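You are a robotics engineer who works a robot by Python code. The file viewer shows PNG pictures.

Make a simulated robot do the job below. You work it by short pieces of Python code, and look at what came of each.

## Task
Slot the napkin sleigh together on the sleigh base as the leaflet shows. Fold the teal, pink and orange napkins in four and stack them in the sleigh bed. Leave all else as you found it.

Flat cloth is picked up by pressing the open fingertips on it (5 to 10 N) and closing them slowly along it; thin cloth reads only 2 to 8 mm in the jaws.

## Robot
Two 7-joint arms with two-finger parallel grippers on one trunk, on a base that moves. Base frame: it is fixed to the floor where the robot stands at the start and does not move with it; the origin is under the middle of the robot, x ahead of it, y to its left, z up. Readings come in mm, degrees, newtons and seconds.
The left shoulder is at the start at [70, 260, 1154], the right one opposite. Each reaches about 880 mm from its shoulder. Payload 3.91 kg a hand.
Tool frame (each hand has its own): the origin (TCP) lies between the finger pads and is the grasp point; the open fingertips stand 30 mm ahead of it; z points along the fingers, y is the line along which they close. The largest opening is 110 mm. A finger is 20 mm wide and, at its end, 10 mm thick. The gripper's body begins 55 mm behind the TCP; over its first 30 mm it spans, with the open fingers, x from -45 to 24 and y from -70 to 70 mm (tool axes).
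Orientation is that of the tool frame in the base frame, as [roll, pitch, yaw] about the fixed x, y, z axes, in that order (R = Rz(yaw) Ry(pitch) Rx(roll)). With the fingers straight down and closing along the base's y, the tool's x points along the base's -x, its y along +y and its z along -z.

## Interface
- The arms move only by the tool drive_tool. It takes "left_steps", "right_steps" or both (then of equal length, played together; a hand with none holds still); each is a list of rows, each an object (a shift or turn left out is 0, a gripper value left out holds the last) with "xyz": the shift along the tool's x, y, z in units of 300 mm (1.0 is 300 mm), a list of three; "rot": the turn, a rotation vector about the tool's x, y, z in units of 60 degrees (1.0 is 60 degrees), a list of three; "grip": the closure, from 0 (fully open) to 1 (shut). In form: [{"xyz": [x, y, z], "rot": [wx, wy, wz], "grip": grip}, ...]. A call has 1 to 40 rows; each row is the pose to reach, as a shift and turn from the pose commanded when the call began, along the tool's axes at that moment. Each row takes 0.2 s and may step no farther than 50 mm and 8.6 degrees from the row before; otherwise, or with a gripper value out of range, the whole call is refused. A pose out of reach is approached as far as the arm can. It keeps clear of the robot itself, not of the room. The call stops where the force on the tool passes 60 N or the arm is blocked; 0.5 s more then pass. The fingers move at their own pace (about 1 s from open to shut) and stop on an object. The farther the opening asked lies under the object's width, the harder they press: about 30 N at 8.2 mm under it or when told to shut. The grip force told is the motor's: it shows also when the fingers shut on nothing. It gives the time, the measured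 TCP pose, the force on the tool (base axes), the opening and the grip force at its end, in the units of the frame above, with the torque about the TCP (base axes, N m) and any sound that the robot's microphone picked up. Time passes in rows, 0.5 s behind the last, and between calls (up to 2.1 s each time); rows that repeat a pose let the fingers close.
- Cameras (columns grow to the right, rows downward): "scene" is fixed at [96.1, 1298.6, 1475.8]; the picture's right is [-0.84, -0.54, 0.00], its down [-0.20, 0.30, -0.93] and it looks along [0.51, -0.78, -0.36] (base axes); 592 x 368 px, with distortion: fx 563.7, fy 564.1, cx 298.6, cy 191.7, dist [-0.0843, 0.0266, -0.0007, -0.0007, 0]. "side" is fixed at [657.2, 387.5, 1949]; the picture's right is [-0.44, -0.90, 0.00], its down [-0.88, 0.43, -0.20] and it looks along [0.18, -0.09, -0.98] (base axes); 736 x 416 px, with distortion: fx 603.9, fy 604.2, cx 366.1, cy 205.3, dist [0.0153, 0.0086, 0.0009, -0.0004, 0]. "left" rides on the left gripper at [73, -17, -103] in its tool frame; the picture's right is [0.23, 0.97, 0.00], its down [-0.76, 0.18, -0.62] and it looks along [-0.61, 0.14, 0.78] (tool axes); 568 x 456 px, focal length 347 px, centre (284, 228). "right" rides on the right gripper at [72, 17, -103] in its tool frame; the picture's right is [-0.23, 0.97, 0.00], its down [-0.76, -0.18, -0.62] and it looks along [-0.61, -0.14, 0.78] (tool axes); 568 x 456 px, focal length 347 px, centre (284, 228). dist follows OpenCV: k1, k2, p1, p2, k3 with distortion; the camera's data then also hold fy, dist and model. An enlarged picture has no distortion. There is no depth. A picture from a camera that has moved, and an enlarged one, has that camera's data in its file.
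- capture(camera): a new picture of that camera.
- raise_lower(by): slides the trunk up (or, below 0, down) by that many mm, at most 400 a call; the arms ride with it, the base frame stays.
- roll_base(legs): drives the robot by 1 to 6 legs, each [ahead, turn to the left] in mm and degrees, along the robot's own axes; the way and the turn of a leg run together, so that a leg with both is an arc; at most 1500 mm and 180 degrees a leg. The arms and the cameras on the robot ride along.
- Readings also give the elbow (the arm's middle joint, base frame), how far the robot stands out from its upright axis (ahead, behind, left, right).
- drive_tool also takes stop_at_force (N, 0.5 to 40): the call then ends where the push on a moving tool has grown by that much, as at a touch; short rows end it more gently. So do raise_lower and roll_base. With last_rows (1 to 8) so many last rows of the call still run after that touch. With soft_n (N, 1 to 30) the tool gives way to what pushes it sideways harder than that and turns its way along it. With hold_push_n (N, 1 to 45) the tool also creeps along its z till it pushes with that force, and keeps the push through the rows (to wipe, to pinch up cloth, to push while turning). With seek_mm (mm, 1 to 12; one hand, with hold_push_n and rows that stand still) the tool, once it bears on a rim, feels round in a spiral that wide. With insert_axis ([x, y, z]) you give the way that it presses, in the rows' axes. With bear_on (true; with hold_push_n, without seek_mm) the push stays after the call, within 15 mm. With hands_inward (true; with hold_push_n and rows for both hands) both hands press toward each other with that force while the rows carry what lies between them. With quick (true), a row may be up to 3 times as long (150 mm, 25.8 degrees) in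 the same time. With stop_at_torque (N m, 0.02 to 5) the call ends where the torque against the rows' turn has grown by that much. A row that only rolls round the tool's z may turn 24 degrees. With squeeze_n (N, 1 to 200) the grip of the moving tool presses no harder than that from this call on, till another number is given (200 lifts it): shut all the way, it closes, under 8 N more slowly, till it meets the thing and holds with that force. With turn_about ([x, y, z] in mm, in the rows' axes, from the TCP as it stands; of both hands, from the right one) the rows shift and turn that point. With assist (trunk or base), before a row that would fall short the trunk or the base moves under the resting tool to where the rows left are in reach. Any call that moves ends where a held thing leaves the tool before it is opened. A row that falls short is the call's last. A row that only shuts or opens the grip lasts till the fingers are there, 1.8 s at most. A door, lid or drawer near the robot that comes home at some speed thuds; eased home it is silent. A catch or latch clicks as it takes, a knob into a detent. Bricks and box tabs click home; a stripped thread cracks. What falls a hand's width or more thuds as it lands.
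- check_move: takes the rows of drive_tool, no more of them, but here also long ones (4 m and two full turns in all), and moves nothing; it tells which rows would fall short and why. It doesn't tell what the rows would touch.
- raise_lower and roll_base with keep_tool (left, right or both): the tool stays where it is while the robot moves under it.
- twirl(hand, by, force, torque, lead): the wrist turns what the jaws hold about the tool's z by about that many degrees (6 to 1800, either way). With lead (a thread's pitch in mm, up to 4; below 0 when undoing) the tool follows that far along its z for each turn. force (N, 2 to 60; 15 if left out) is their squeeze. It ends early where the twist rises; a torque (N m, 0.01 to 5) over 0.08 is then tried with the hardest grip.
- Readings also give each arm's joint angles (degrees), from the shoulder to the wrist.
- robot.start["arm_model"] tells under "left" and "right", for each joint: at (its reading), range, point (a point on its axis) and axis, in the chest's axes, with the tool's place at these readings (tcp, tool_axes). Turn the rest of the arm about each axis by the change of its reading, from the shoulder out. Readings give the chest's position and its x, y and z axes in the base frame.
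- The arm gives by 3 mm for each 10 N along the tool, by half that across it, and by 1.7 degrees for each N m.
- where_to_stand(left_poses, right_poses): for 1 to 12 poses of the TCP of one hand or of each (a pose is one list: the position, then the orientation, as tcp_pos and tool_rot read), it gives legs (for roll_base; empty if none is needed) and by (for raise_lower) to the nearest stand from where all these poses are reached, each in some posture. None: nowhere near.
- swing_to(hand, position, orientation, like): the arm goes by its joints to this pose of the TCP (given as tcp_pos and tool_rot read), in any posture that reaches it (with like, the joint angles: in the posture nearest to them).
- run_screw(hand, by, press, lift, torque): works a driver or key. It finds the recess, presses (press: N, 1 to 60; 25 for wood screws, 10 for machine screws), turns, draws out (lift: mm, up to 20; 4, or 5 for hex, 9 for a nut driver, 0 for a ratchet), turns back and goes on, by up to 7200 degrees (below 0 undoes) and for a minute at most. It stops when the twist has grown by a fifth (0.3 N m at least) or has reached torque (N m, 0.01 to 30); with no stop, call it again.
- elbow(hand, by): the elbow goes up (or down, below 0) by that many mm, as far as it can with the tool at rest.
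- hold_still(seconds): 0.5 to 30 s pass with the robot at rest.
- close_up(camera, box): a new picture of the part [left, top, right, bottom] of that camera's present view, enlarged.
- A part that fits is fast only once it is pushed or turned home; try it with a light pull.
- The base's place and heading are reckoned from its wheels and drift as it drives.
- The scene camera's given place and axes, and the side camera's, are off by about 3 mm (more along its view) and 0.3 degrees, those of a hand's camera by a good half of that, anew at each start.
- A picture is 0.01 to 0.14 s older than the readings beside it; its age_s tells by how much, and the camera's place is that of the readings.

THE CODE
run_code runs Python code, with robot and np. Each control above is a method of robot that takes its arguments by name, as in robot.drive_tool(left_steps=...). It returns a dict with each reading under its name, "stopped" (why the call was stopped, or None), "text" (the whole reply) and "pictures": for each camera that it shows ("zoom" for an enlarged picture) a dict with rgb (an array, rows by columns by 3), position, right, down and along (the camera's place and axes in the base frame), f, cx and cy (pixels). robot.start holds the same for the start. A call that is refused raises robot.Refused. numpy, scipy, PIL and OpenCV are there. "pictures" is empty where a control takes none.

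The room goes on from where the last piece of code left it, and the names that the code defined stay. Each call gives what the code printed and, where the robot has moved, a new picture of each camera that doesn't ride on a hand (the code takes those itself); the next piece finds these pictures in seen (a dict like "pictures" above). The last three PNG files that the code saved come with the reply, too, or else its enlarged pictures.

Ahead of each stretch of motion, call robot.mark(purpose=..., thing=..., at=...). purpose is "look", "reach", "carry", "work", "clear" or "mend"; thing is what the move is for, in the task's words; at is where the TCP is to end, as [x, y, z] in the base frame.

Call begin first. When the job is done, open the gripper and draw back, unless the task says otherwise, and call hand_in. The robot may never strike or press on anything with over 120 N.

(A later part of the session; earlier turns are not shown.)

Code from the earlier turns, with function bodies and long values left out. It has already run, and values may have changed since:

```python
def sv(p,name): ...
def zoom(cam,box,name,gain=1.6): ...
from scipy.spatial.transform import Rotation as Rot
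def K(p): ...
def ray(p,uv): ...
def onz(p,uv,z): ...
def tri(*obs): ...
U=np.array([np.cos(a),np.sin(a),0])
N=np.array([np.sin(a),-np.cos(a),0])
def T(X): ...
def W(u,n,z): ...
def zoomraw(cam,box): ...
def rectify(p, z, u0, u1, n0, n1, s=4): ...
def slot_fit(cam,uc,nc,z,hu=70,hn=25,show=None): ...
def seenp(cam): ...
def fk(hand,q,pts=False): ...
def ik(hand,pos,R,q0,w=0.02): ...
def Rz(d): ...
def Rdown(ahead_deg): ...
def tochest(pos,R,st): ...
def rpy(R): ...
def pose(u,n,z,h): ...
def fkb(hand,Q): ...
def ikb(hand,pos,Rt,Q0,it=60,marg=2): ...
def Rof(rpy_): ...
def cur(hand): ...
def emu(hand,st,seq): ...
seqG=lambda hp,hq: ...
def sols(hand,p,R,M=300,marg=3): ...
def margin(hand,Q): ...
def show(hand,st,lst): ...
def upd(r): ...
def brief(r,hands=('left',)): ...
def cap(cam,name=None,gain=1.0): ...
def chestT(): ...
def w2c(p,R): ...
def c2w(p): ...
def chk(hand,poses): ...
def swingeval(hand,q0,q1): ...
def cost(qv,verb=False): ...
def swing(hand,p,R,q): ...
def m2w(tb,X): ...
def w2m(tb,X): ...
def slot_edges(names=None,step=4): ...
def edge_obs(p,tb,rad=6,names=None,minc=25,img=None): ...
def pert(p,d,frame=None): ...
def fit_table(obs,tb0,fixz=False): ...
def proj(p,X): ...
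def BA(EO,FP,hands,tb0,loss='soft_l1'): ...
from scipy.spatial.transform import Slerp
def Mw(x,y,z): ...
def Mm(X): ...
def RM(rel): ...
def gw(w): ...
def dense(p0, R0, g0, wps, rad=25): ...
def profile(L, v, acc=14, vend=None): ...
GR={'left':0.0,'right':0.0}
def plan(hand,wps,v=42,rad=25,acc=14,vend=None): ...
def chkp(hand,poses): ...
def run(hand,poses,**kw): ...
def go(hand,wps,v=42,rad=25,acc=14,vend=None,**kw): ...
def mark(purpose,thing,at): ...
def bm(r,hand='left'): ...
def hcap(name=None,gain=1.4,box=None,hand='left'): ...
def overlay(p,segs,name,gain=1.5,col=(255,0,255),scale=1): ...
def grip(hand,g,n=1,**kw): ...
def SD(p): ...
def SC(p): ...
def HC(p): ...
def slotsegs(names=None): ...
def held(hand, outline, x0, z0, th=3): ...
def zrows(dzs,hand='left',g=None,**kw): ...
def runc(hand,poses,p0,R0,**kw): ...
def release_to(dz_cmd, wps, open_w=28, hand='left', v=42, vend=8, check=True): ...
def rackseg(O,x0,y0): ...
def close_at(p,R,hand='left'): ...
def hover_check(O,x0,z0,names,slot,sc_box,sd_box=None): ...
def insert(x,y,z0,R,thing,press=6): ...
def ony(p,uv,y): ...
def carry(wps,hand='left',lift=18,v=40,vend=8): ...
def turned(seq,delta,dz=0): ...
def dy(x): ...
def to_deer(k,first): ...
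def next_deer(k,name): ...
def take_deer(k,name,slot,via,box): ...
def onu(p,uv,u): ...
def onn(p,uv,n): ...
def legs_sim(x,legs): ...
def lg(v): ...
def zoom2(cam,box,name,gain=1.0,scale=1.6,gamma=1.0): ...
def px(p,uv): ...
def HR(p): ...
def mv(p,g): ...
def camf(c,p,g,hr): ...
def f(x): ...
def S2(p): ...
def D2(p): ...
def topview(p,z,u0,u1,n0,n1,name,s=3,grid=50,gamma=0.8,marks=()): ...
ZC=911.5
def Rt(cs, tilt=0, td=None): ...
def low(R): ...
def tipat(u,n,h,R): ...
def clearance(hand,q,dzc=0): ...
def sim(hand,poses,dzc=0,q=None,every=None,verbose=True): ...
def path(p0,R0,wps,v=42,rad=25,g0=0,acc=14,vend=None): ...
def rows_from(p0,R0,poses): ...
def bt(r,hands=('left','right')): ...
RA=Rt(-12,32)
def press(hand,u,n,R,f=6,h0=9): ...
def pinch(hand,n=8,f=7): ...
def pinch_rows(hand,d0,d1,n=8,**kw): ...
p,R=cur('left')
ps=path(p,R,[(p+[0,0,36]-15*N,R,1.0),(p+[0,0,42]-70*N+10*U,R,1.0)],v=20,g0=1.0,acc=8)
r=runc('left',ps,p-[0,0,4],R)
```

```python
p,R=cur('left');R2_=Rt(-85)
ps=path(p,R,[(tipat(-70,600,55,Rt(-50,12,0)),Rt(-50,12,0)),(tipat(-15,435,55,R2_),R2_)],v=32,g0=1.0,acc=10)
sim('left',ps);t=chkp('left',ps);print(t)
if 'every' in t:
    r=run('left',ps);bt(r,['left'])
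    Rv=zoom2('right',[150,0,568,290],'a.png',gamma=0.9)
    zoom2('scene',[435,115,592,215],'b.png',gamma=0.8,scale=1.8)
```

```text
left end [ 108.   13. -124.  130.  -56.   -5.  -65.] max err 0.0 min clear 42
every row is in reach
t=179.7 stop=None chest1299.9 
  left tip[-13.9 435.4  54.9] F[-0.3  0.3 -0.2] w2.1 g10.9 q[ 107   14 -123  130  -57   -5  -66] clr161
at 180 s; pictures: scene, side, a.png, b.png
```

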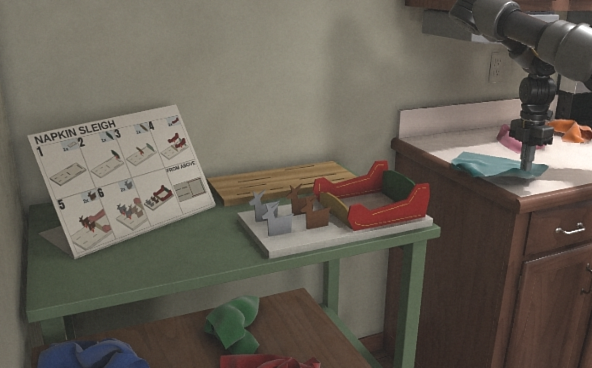

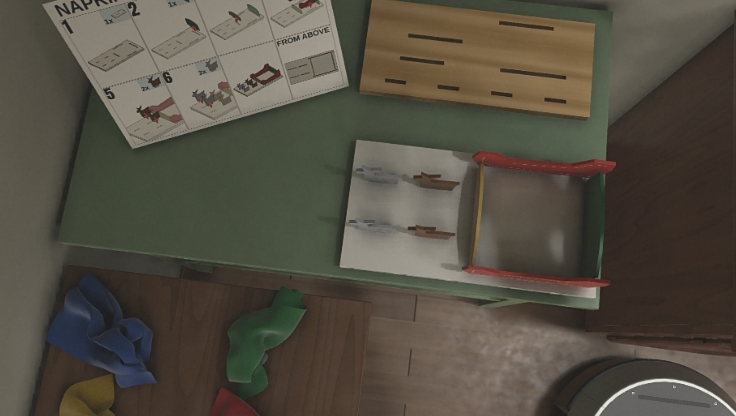

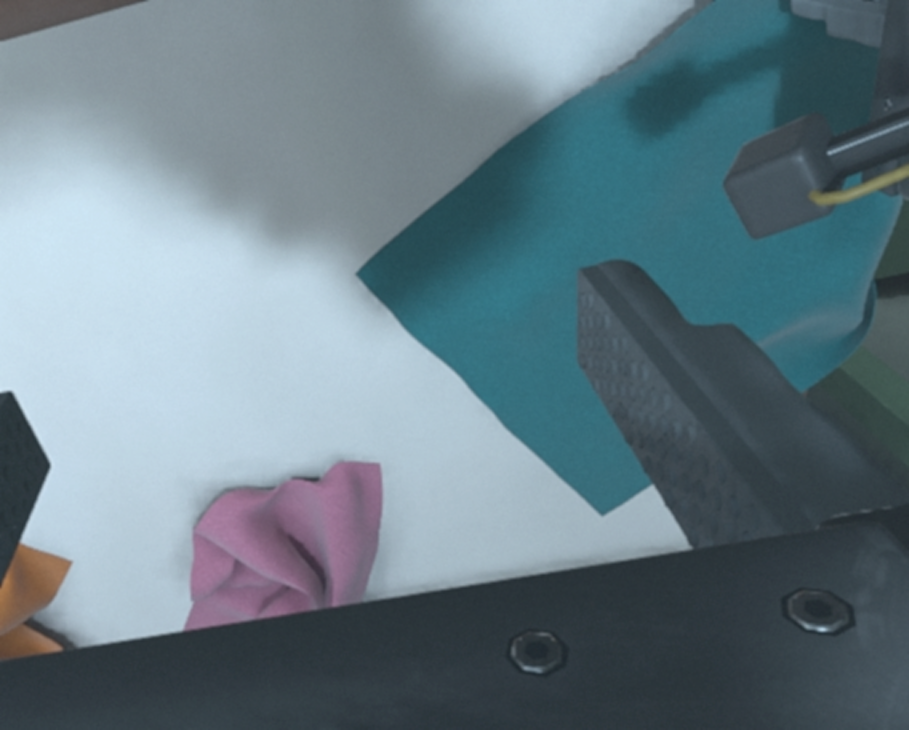

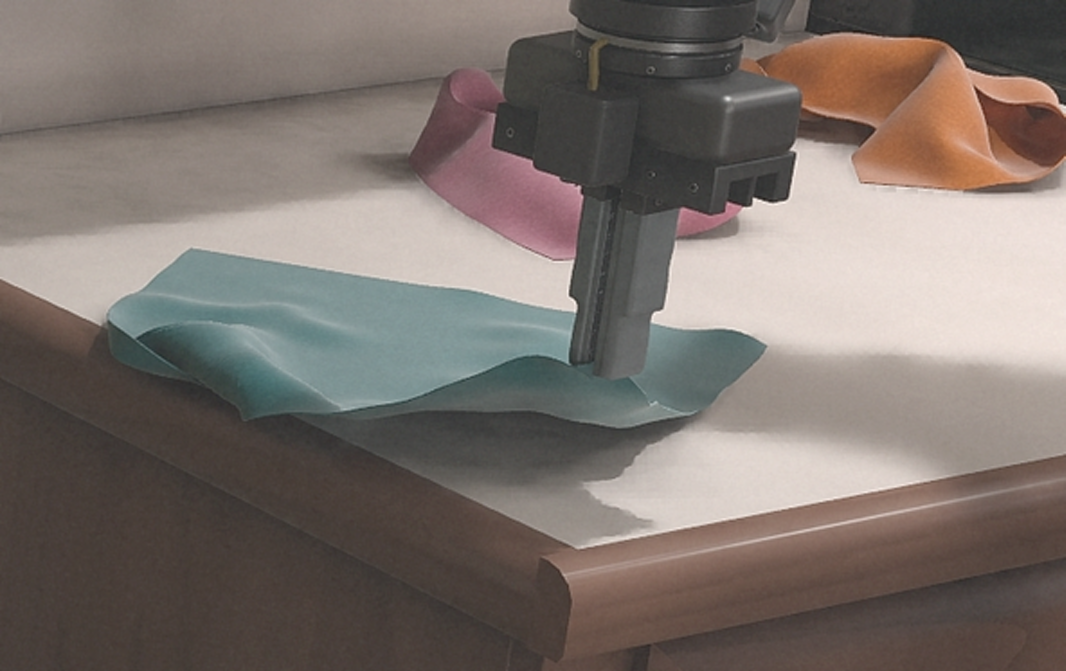

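```python
Sv=zoomraw('scene',[435,115,592,215]);Sv['sc']=1.8
B=tri((HR(Rv),px(Rv,(356,274))),(S2(Sv),px(Sv,(767,346))));C=tri((HR(Rv),px(Rv,(604,516))),(S2(Sv),px(Sv,(191,248))))
print(T(B[0]),B[1],T(C[0]),C[1],np.linalg.norm(B[0]-C[0]))
p,R=cur('left');tipL=p+low(R);print(T(tipL),np.linalg.norm(tipL-B[0]),np.linalg.norm(tipL-C[0]))
print('D?',T(onz(S2(Sv),px(Sv,(245,420)),ZC)))
topview(HR(Rv),ZC+2,-330,100,380,820,'a.png',s=2,grid=50)
```

```text
[-227.92  546.05  912.59] [0.8, 0.8] [-76.73 776.26 912.28] [0.2, 0.2] 275.409421099883
[-13.95 435.4  966.4 ] 246.82614590990946 350.79298870269974
D? [ 64.07 560.92 911.5 ]
at 180 s; pictures: a.png
```

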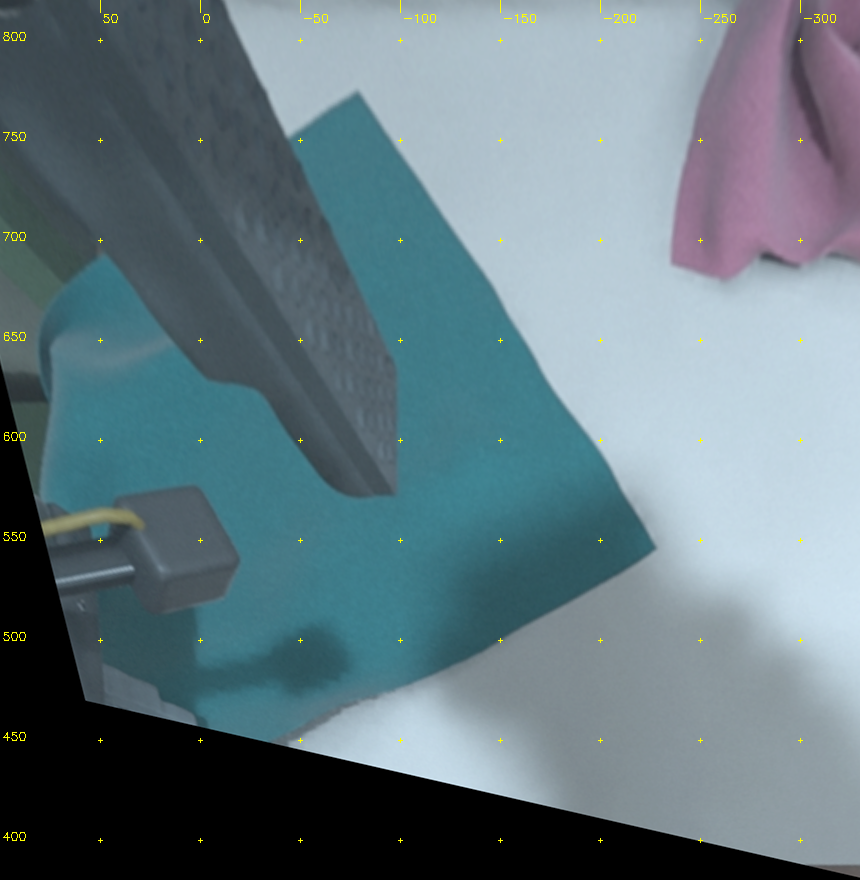

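```python
LN=278
def az(v): return np.degrees(np.arctan2(v[0],v[1]))
Bt=T(B[0])[:2];bis=np.array([0.97,0.24]);cB=Bt+16*bis
RB=Rt(166)
mark('reach','teal napkin',tipat(cB[0],cB[1],0,RB))
p0,R0=cur('right')
ps=path(p0,R0,[(tipat(cB[0],cB[1],90,RB),RB,gw(36)),(tipat(cB[0],cB[1],16,RB),RB)],g0=0,vend=8)
sim('right',ps);t=chkp('right',ps);print(len(ps),t)
if 'every' in t:
    r=run('right',ps);bt(r)
    hR=zoom2('right',[100,0,480,300],'a.png',gamma=0.7)
    p,R=cur('right');fing=[T(p+R@np.array([x,y,30.]))[:2] for x in (-10,10) for y in (-18,18)]
    topview(HR(hR),ZC+2,-270,-140,490,610,'b.png',s=6,grid=10,gamma=0.7,marks=fing)
```

```text
right end [ 108.   -3. -138.   99.  -40.   11. -157.] max err 0.0 min clear 87
12 every row is in reach
t=182.5 stop=None chest1299.1 
  left tip[-14.3 435.8  54.4] F[-0.1  0.1 -0.3] w2.1 g10.7 q[ 107   14 -123  130  -57   -5  -66] clr161
  right tip[-211.7  550.2   15.9] F[-0.2 -0.1  0.1] w35.5 g0.1 q[ 107   -2 -136   99  -42   10 -158] clr90
at 183 s; pictures: scene, side, a.png, b.png
```

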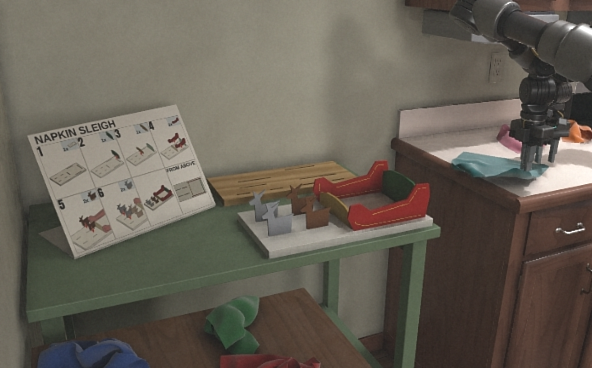

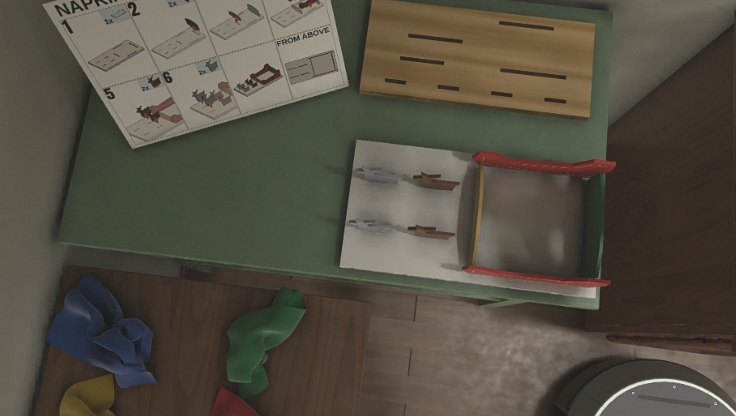

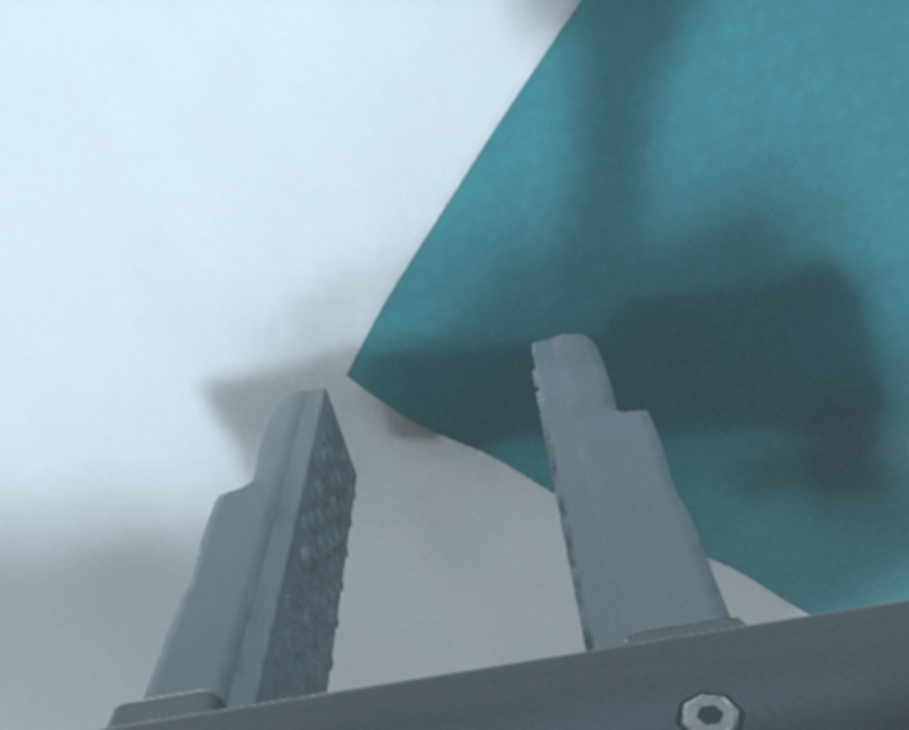

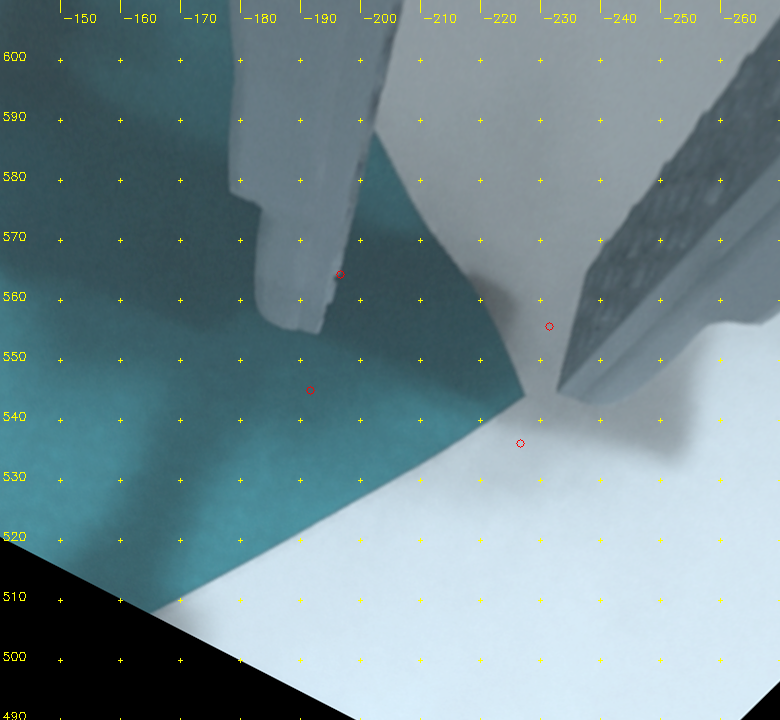

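```python
def pinch(hand,ws=(25,14),f=7):
    rows=[{'grip':GR[hand]}]+[{'grip':gw(w)} for w in ws]+[{'grip':1.0}]
    r=upd(robot.drive_tool(**{hand+'_steps':rows},hold_push_n=f));GR[hand]=1.0;bt(r,[hand]);return r
r=press('right',-213.5,548.5,RB,f=4)
r=pinch('right')
hR=zoom2('right',[100,0,480,300],'a.png',gamma=0.7)
```

```text
t=184.1 stop=stopped in row 6 (right hand): the force on the tool changed by as much as was asked; the commanded pose now lies on the row's line, as far along as the tool got chest1299.0 {'stopped in row 6 (right hand)': "the force on the tool changed by as much as was asked; the commanded pose now lies on the row's line, as far along as the tool got"}
  right tip[-213.5  548.6    3.8] F[-0.2 -0.6  1.3] w35.5 g0.0 q[ 105   -2 -136   98  -42    9 -158] clr92
t=186.3 stop=None chest1299.1 
  right tip[-213.1  548.3    3.7] F[ 0.6 -0.1  6.1] w0.0 g23.9 q[ 105   -2 -136   99  -42    8 -158] clr94
at 186 s; pictures: scene, side, a.png
```

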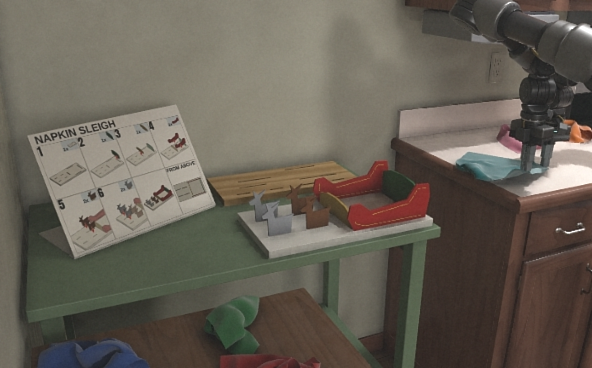

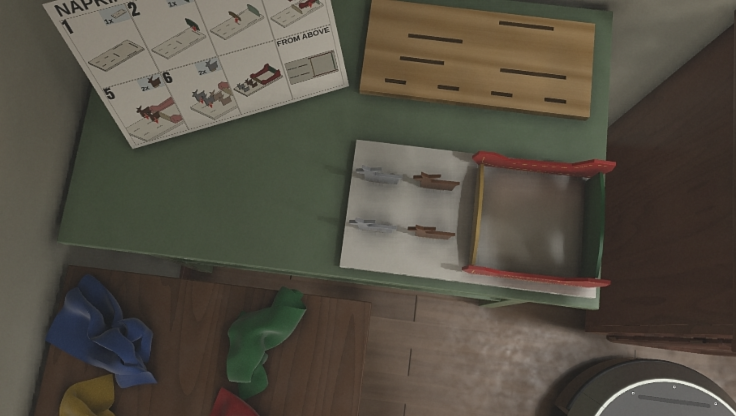

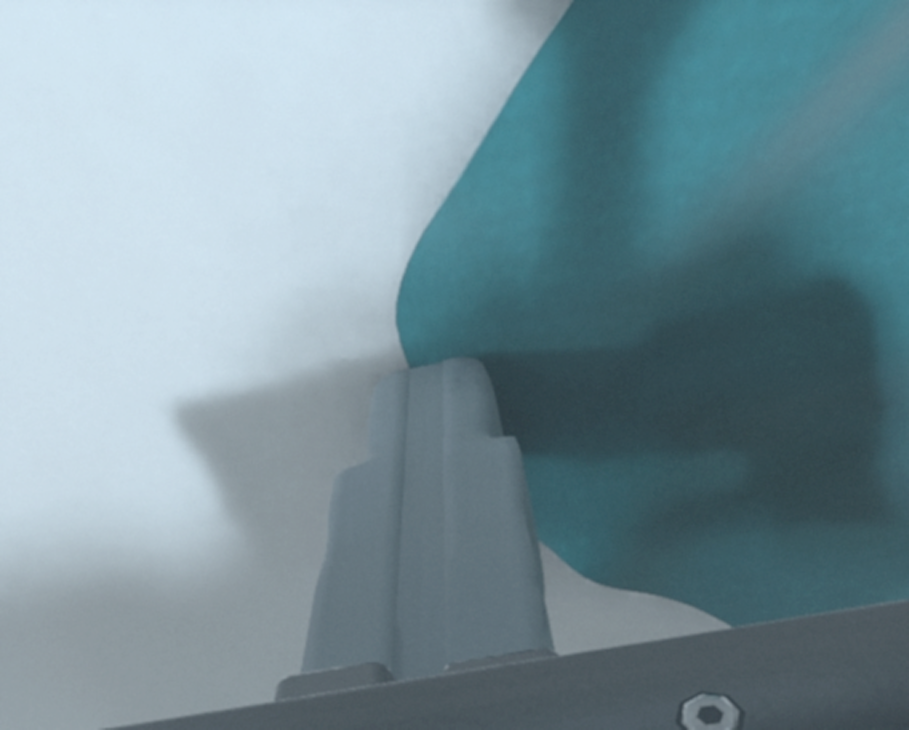

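```python
zoom2('scene',[500,135,592,192],'b.png',gamma=0.7,scale=1.6)
p,R=cur('right')
r=runc('right',[(p+[0,0,d],R,1.0) for d in (4,12,20,24)],p-[0,0,2],R);bt(r,['right'])
hR=zoom2('right',[100,0,480,300],'a.png',gamma=0.7)
zoom2('scene',[500,135,592,192],'c.png',gamma=0.7,scale=1.6)
```

```text
t=187.6 stop=None chest1299.1 
  right tip[-213.4  548.5   27.8] F[-0.3 -0.1  0.1] w0.0 g23.5 q[ 108   -1 -135  100  -43   10 -157] clr91
at 188 s; pictures: scene, side, b.png, a.png, c.png
```

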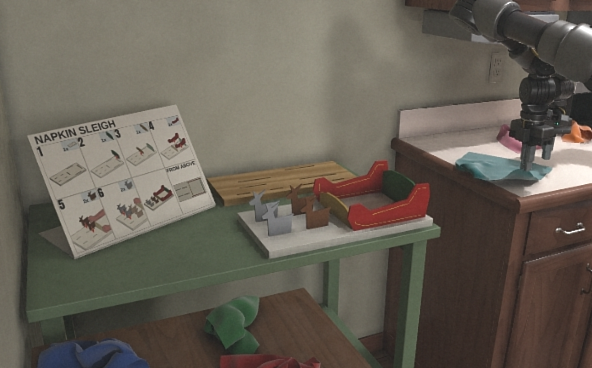

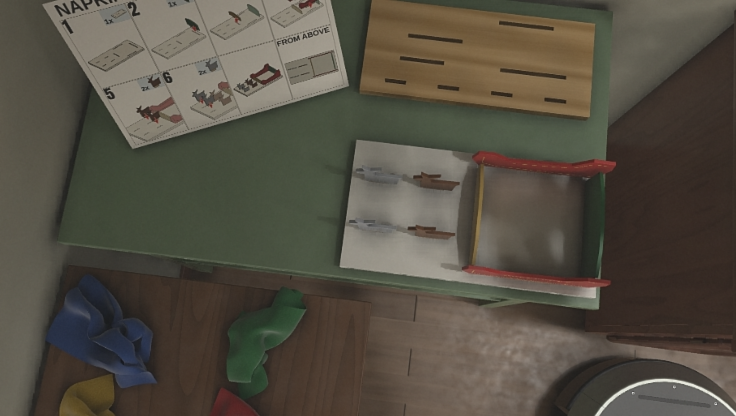

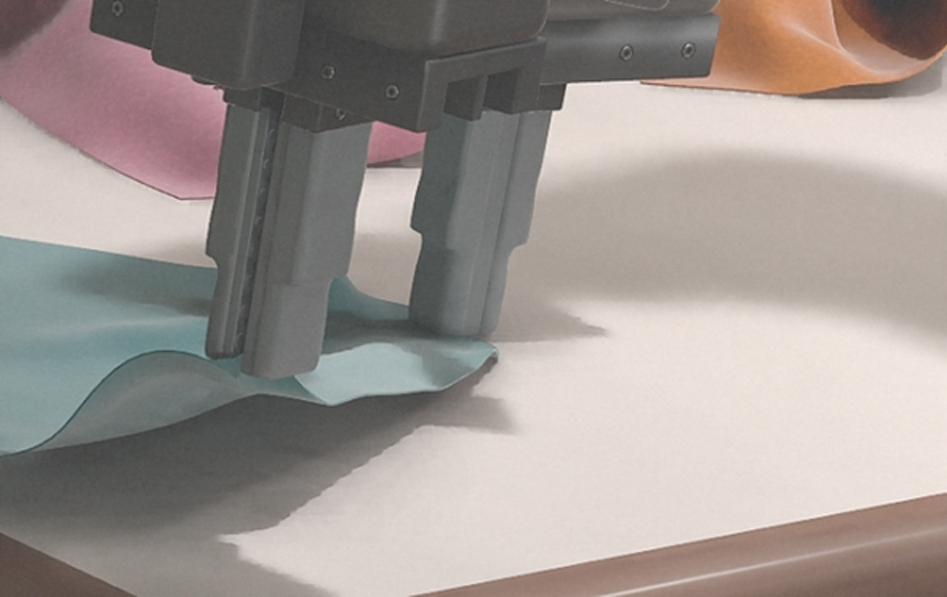

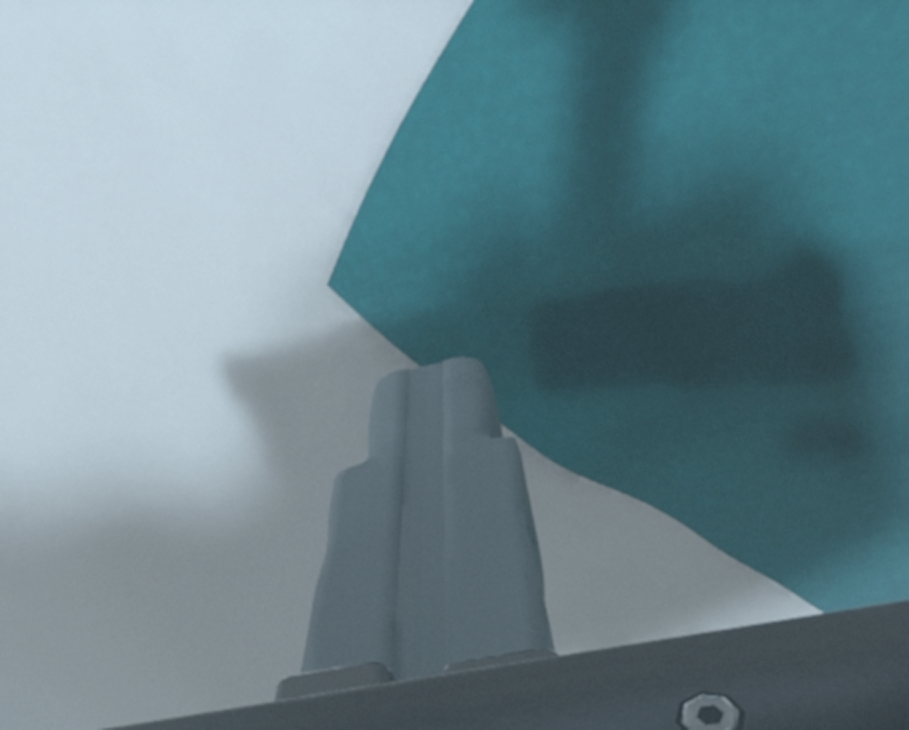

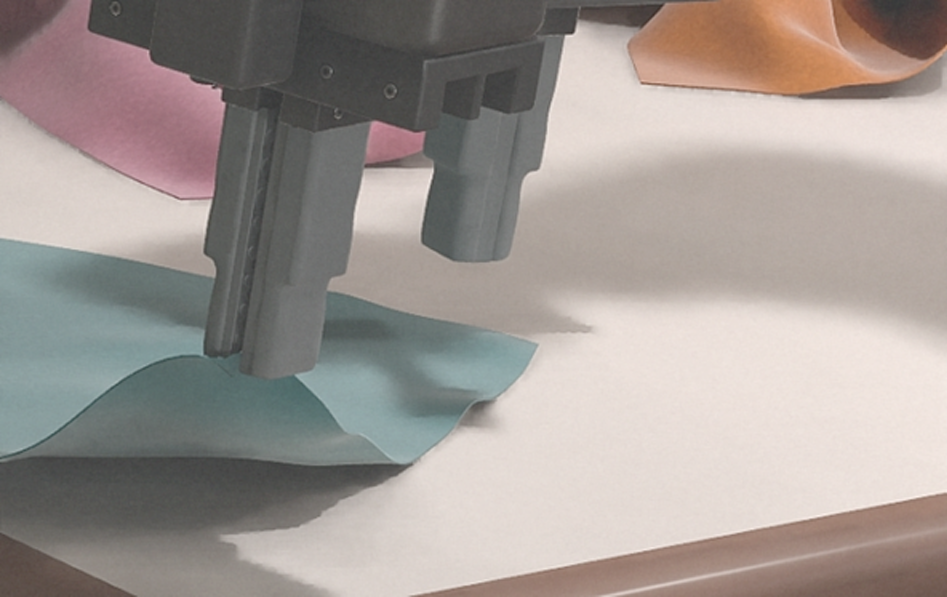

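```python
ZC=914.0
def corner_from(p,uv0,uv1,uv2,h=1.5):
    c,a_,b_=[T(onz(p,px(p,uv),ZC+h))[:2] for uv in (uv0,uv1,uv2)]
    a_=(a_-c)/np.linalg.norm(a_-c);b_=(b_-c)/np.linalg.norm(b_-c);bis=(a_+b_)/np.linalg.norm(a_+b_)
    print('corner',c,'bisector az',az(bis),'angle',np.degrees(np.arccos(a_@b_)));return c,bis
Bt,bis=corner_from(HR(hR),(329,284),(415,100),(530,447))
cB=Bt+31*bis;RB=Rt(az(bis))
mark('mend','teal napkin',tipat(cB[0],cB[1],0,RB))
p0,R0=cur('right')
ps=path(p0,R0,[(tipat(cB[0],cB[1],26,RB),RB,gw(44)),(tipat(cB[0],cB[1],13,RB),RB)],g0=gw(44),vend=8)
sim('right',ps);t=chkp('right',ps);print(len(ps),t)
if 'every' in t:
    r=run('right',ps);bt(r)
    hR=zoom2('right',[100,0,480,300],'a.png',gamma=0.7)
    p,R=cur('right');fing=[T(p+R@np.array([x,y,30.]))[:2] for x in (-10,10) for y in (-22,22,-32,32)]
    topview(HR(hR),ZC+1.5,-270,-140,490,610,'b.png',s=6,grid=10,gamma=0.7,marks=fing)
```

```text
corner [-225.63  528.58] bisector az 72.87885276768111 angle 103.49641177826467
right end [  99.    2. -121.   98.  -58.    5.  -68.] max err 0.0 min clear 91
17 every row is in reach
t=191.4 stop=None chest1298.9 
  left tip[-14.4 435.7  52. ] F[ 0.   0.  -0.1] w2.1 g11.0 q[ 107   14 -123  130  -57   -5  -66] clr161
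  right tip[-195.9  537.9   12.3] F[-0.2 -0.3  0.1] w44.1 g0.1 q[  98    3 -119   97  -61    4  -69] clr93
at 191 s; pictures: scene, side, a.png, b.png
```

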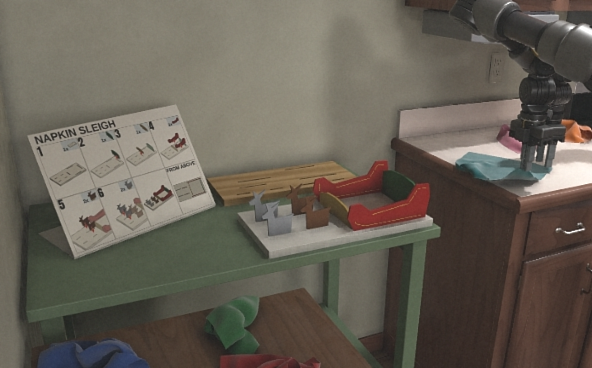

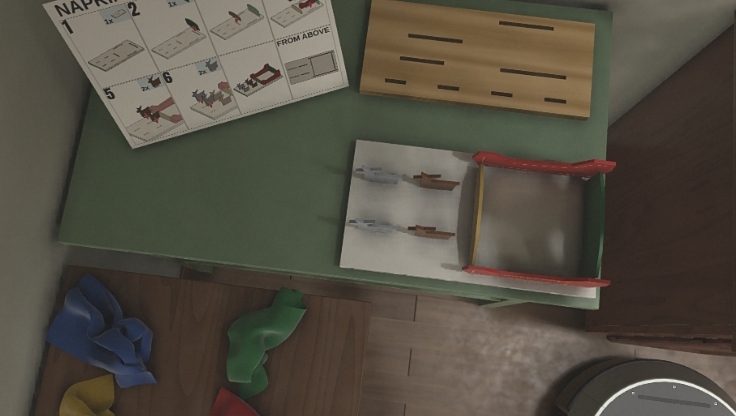

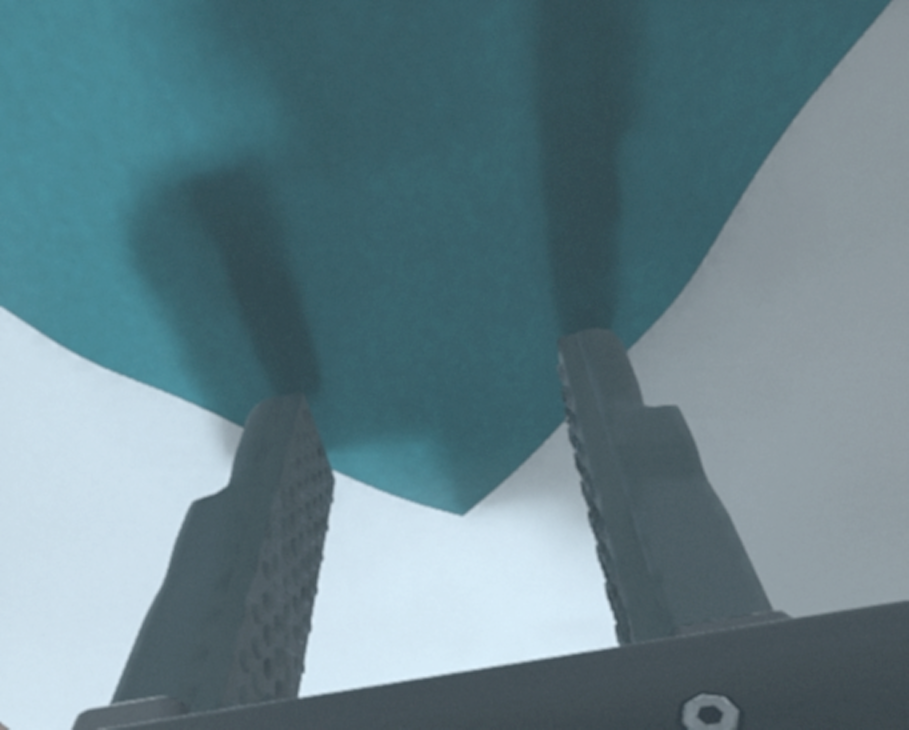

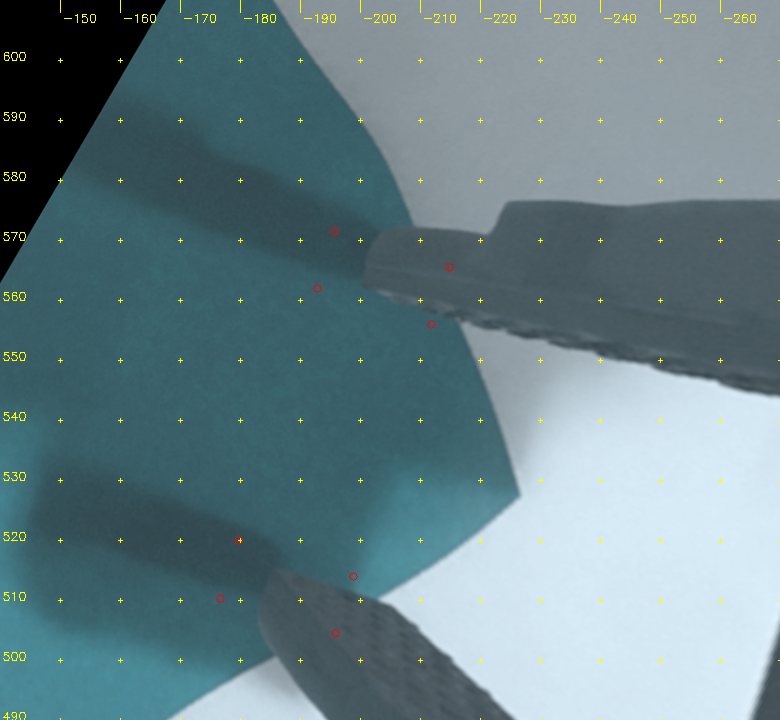

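```python
r=press('right',cB[0],cB[1],RB,f=4,h0=6)
r=pinch('right',ws=(39,34,29,24,19,14))
hR=zoom2('right',[100,0,480,300],'a.png',gamma=0.7)
zoom2('scene',[500,135,592,192],'c.png',gamma=0.7,scale=1.6)
```

```text
t=192.9 stop=stopped in row 5 (right hand): the force on the tool changed by as much as was asked; the commanded pose now lies on the row's line, as far along as the tool got chest1298.8 {'stopped in row 5 (right hand)': "the force on the tool changed by as much as was asked; the commanded pose now lies on the row's line, as far along as the tool got"}
  right tip[-196.3  538.     1.4] F[-0.4 -0.4  1.3] w44.1 g0.1 q[  96    2 -119   96  -61    3  -69] clr95
t=196.3 stop=None chest1298.9 
  right tip[-195.7  537.5    1.3] F[-0.2 -0.5  6.6] w2.1 g30.0 q[  96    3 -119   97  -60    3  -70] clr95
at 196 s; pictures: scene, side, a.png, c.png
```

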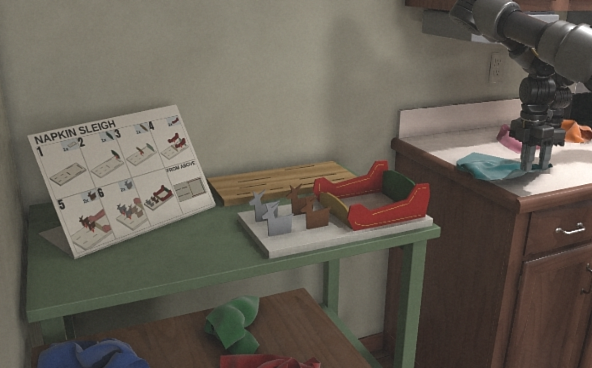

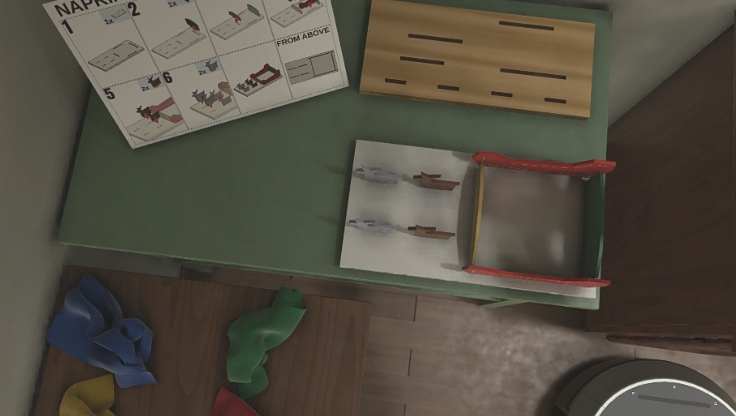

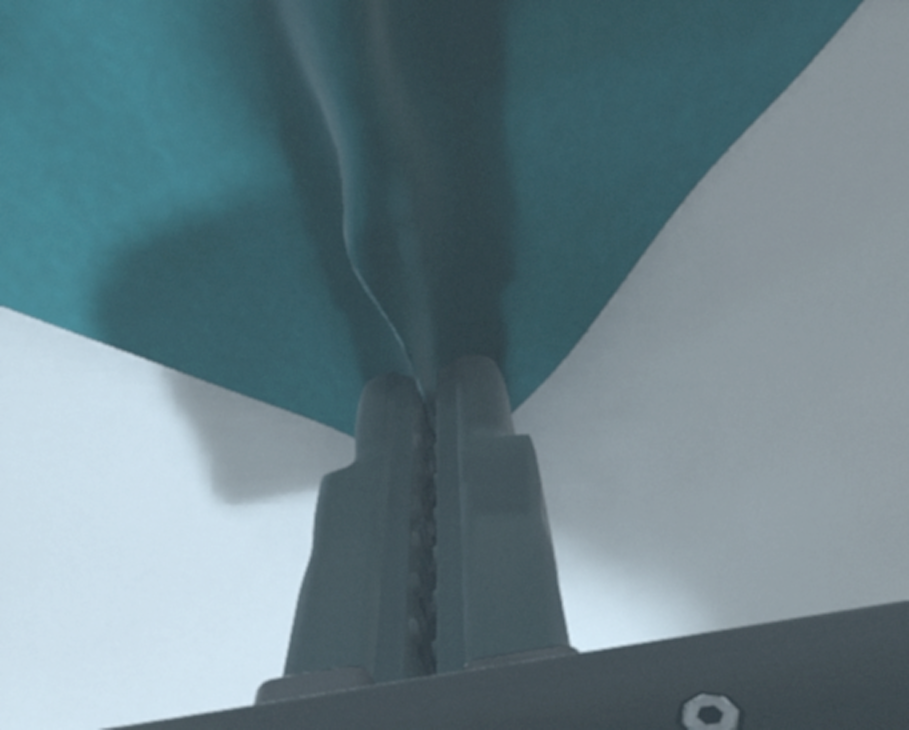

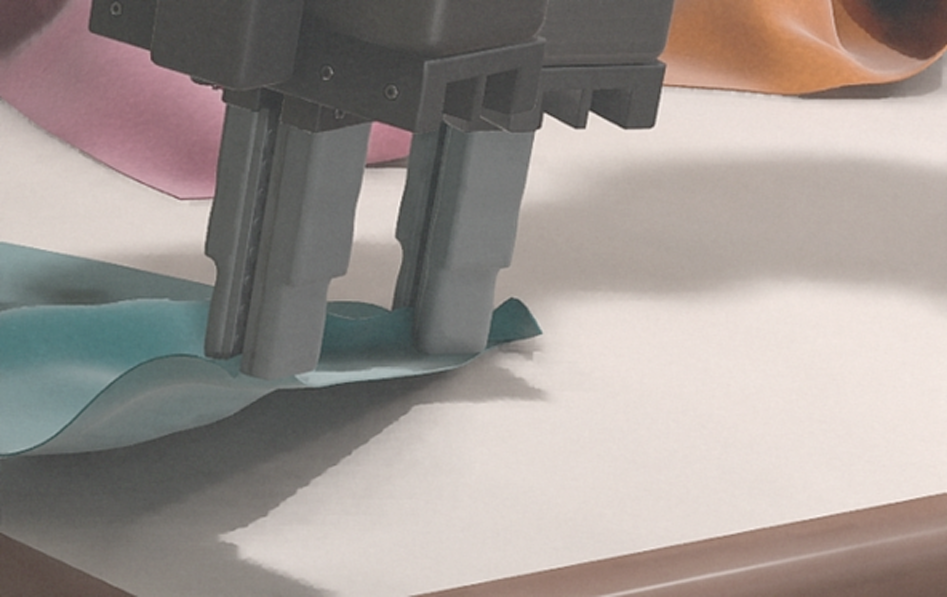

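```python
def tipof(hand):
    p,R=cur(hand);return T(p+R@np.array([0,0,30.]))-[0,0,ZC]
def TP(u,n,h,R): return W(u,n,ZC+h)-R@np.array([0,0,30.])
def dual_path(wps,v=32,acc=10,vend=None,smooth=25):
    # wps: list of ((u,n,h,R,g) left,(u,n,h,R,g) right); tips are interpolated
    K={}
    for j,h in enumerate(('left','right')):
        K[h]=([tipof(h)]+[np.array(w[j][:3],float) for w in wps],[cur(h)[1]]+[w[j][3] for w in wps],[GR[h]]+[w[j][4] for w in wps])
    n=len(wps)
    L=[max(max(np.linalg.norm(K[h][0][i+1]-K[h][0][i]),np.degrees(Rot.from_matrix(K[h][1][i].T@K[h][1][i+1]).magnitude())*5.0) for h in K) for i in range(n)]
    S=np.r_[0,np.cumsum(np.maximum(L,1e-3))];out={}
    ss=profile(S[-1],v,acc,vend)
    for h in K:
        Pa=np.array(K[h][0]);sl=Slerp(S,Rot.from_matrix(np.array(K[h][1])));lin=lambda t:np.array([np.interp(t,S,Pa[:,k]) for k in range(3)]);o=[]
        for s in ss:
            s=min(s,S[-1]);p=lin(s)
            for i in range(1,n):
                r_=min(smooth,L[i-1]/2,L[i]/2)
                if abs(s-S[i])<r_:
                    t=(s-S[i]+r_)/(2*r_);p=(1-t)**2*lin(S[i]-r_)+2*t*(1-t)*Pa[i]+t*t*lin(S[i]+r_)
            R=sl(s).as_matrix();o.append((TP(*p,R),R,float(np.interp(s,S,K[h][2]))))
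        out[h]=o
    return out
def dual_run(o,dz={'left':0,'right':0},check=True,**kw):
    st={h+'_steps':rows_from(cur(h)[0]-[0,0,dz.get(h,0)],cur(h)[1],o[h]) for h in o}
    d=[np.linalg.norm((a_[0]+a_[1][:,2]*30)-(b_[0]+b_[1][:,2]*30)) for a_,b_ in zip(o['left'],o['right'])]
    print(len(o['left']),'rows; tip spacing',round(min(d)),round(max(d)))
    for h in o: sim(h,o[h])
    t=robot.check_move(**st)['text']
    if 'every row' not in t: print(t);return None
    if check=='only': print(t);return None
    r=upd(robot.drive_tool(**st,**kw))
    for h in o: GR[h]=o[h][-1][2]
    bt(r);return r
def both(uc,n,h,sp,RL,RR,gl=1.0,gr=1.0): return ((uc+sp/2,n,h,RL,gl),(uc-sp/2,n,h,RR,gr))
RL=Rt(-105);RR=Rt(55)
wps=[((-30,435,110,Rt(-92),1.0),(-222,505,95,Rt(67),1.0)),both(-170,425,285,208,RL,RR)]
o=dual_path(wps)
mark('work','teal napkin',o['right'][-1][0])
r=dual_run(o,{'right':2})
if r:
    zoom2('scene',[470,50,592,215],'a.png',gamma=0.8,scale=2.2)
    cap('left','b.png');cap('right','c.png')
```

```text
13 rows; tip spacing 203 213
left end [ 139.   13. -109.  127.  -55.   34.  -79.] max err 0.0 min clear 162
right end [ 137.   20. -106.  131.  -61.   34.  -31.] max err 0.0 min clear 96
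t=199.4 stop=None chest1298.8 
  left tip[-66.7 424.9 285.5] F[-0.1 -0.2 -0.5] w2.1 g10.7 q[ 136   14 -104  127  -60   34  -79] clr164
  right tip[-273.9  425.5  284.6] F[ 0.   0.2 -0.3] w2.1 g30.2 q[130  21 -96 131 -71  34 -32] clr176
at 200 s; pictures: scene, side, a.png, b.png, c.png
```

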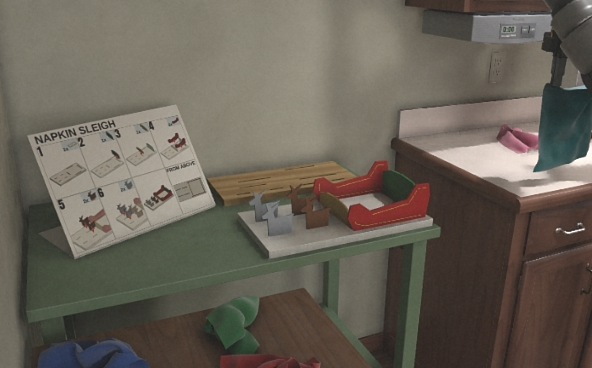

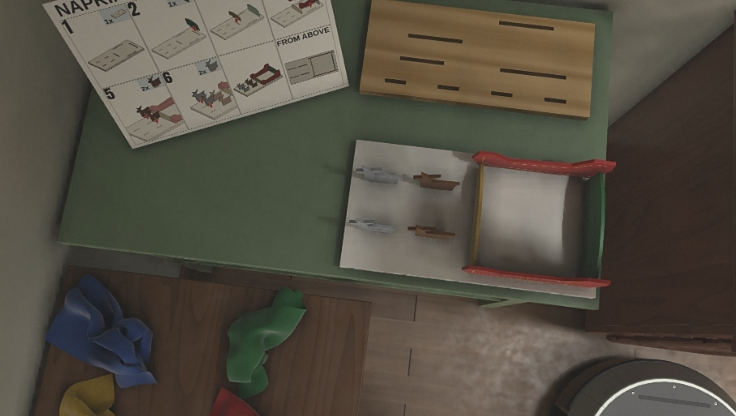

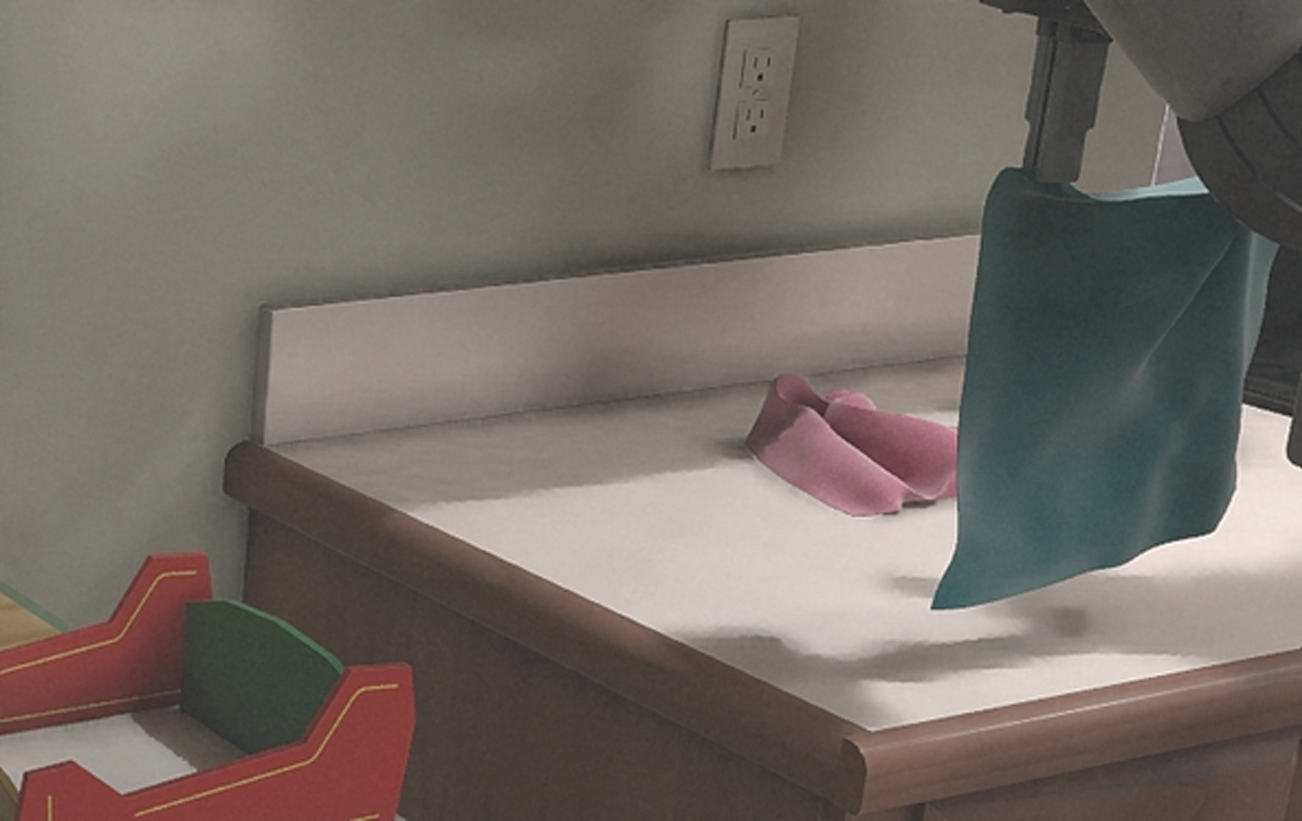

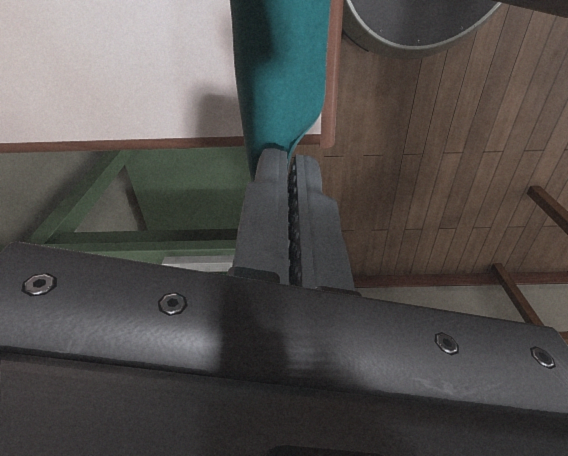

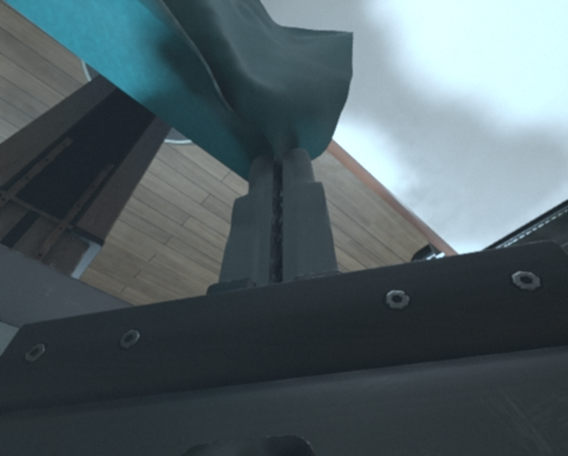

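```python
Rv=cap('right');Sv=zoomraw('scene',[470,50,592,215]);Sv['sc']=2.2
for h in (20,30,40): print(h,'C',T(onz(HR(Rv),(352,33),ZC+h)),'bend',T(onz(HR(Rv),(275,28),ZC+h)),'D',T(onz(S2(Sv),px(Sv,(932,609)),ZC+h)),'bottom',T(onz(S2(Sv),px(Sv,(1215,531)),ZC+h)))
zoom2('right',[120,0,400,220],'a.png',gamma=0.7)
zoom2('left',[170,0,400,200],'b.png',gamma=0.7)
```

```text
20 C [-322.46  478.95  934.  ] bend [-261.68  430.34  934.  ] D [-91.94 478.89 934.  ] bottom [-373.08  523.07  934.  ]
30 C [-319.97  479.03  944.  ] bend [-260.73  431.65  944.  ] D [-69.28 457.93 944.  ] bottom [-345.23  501.29  944.  ]
40 C [-317.49  479.12  954.  ] bend [-259.79  432.96  954.  ] D [-46.62 436.97 954.  ] bottom [-317.38  479.52  954.  ]
at 201 s; pictures: a.png, b.png
```

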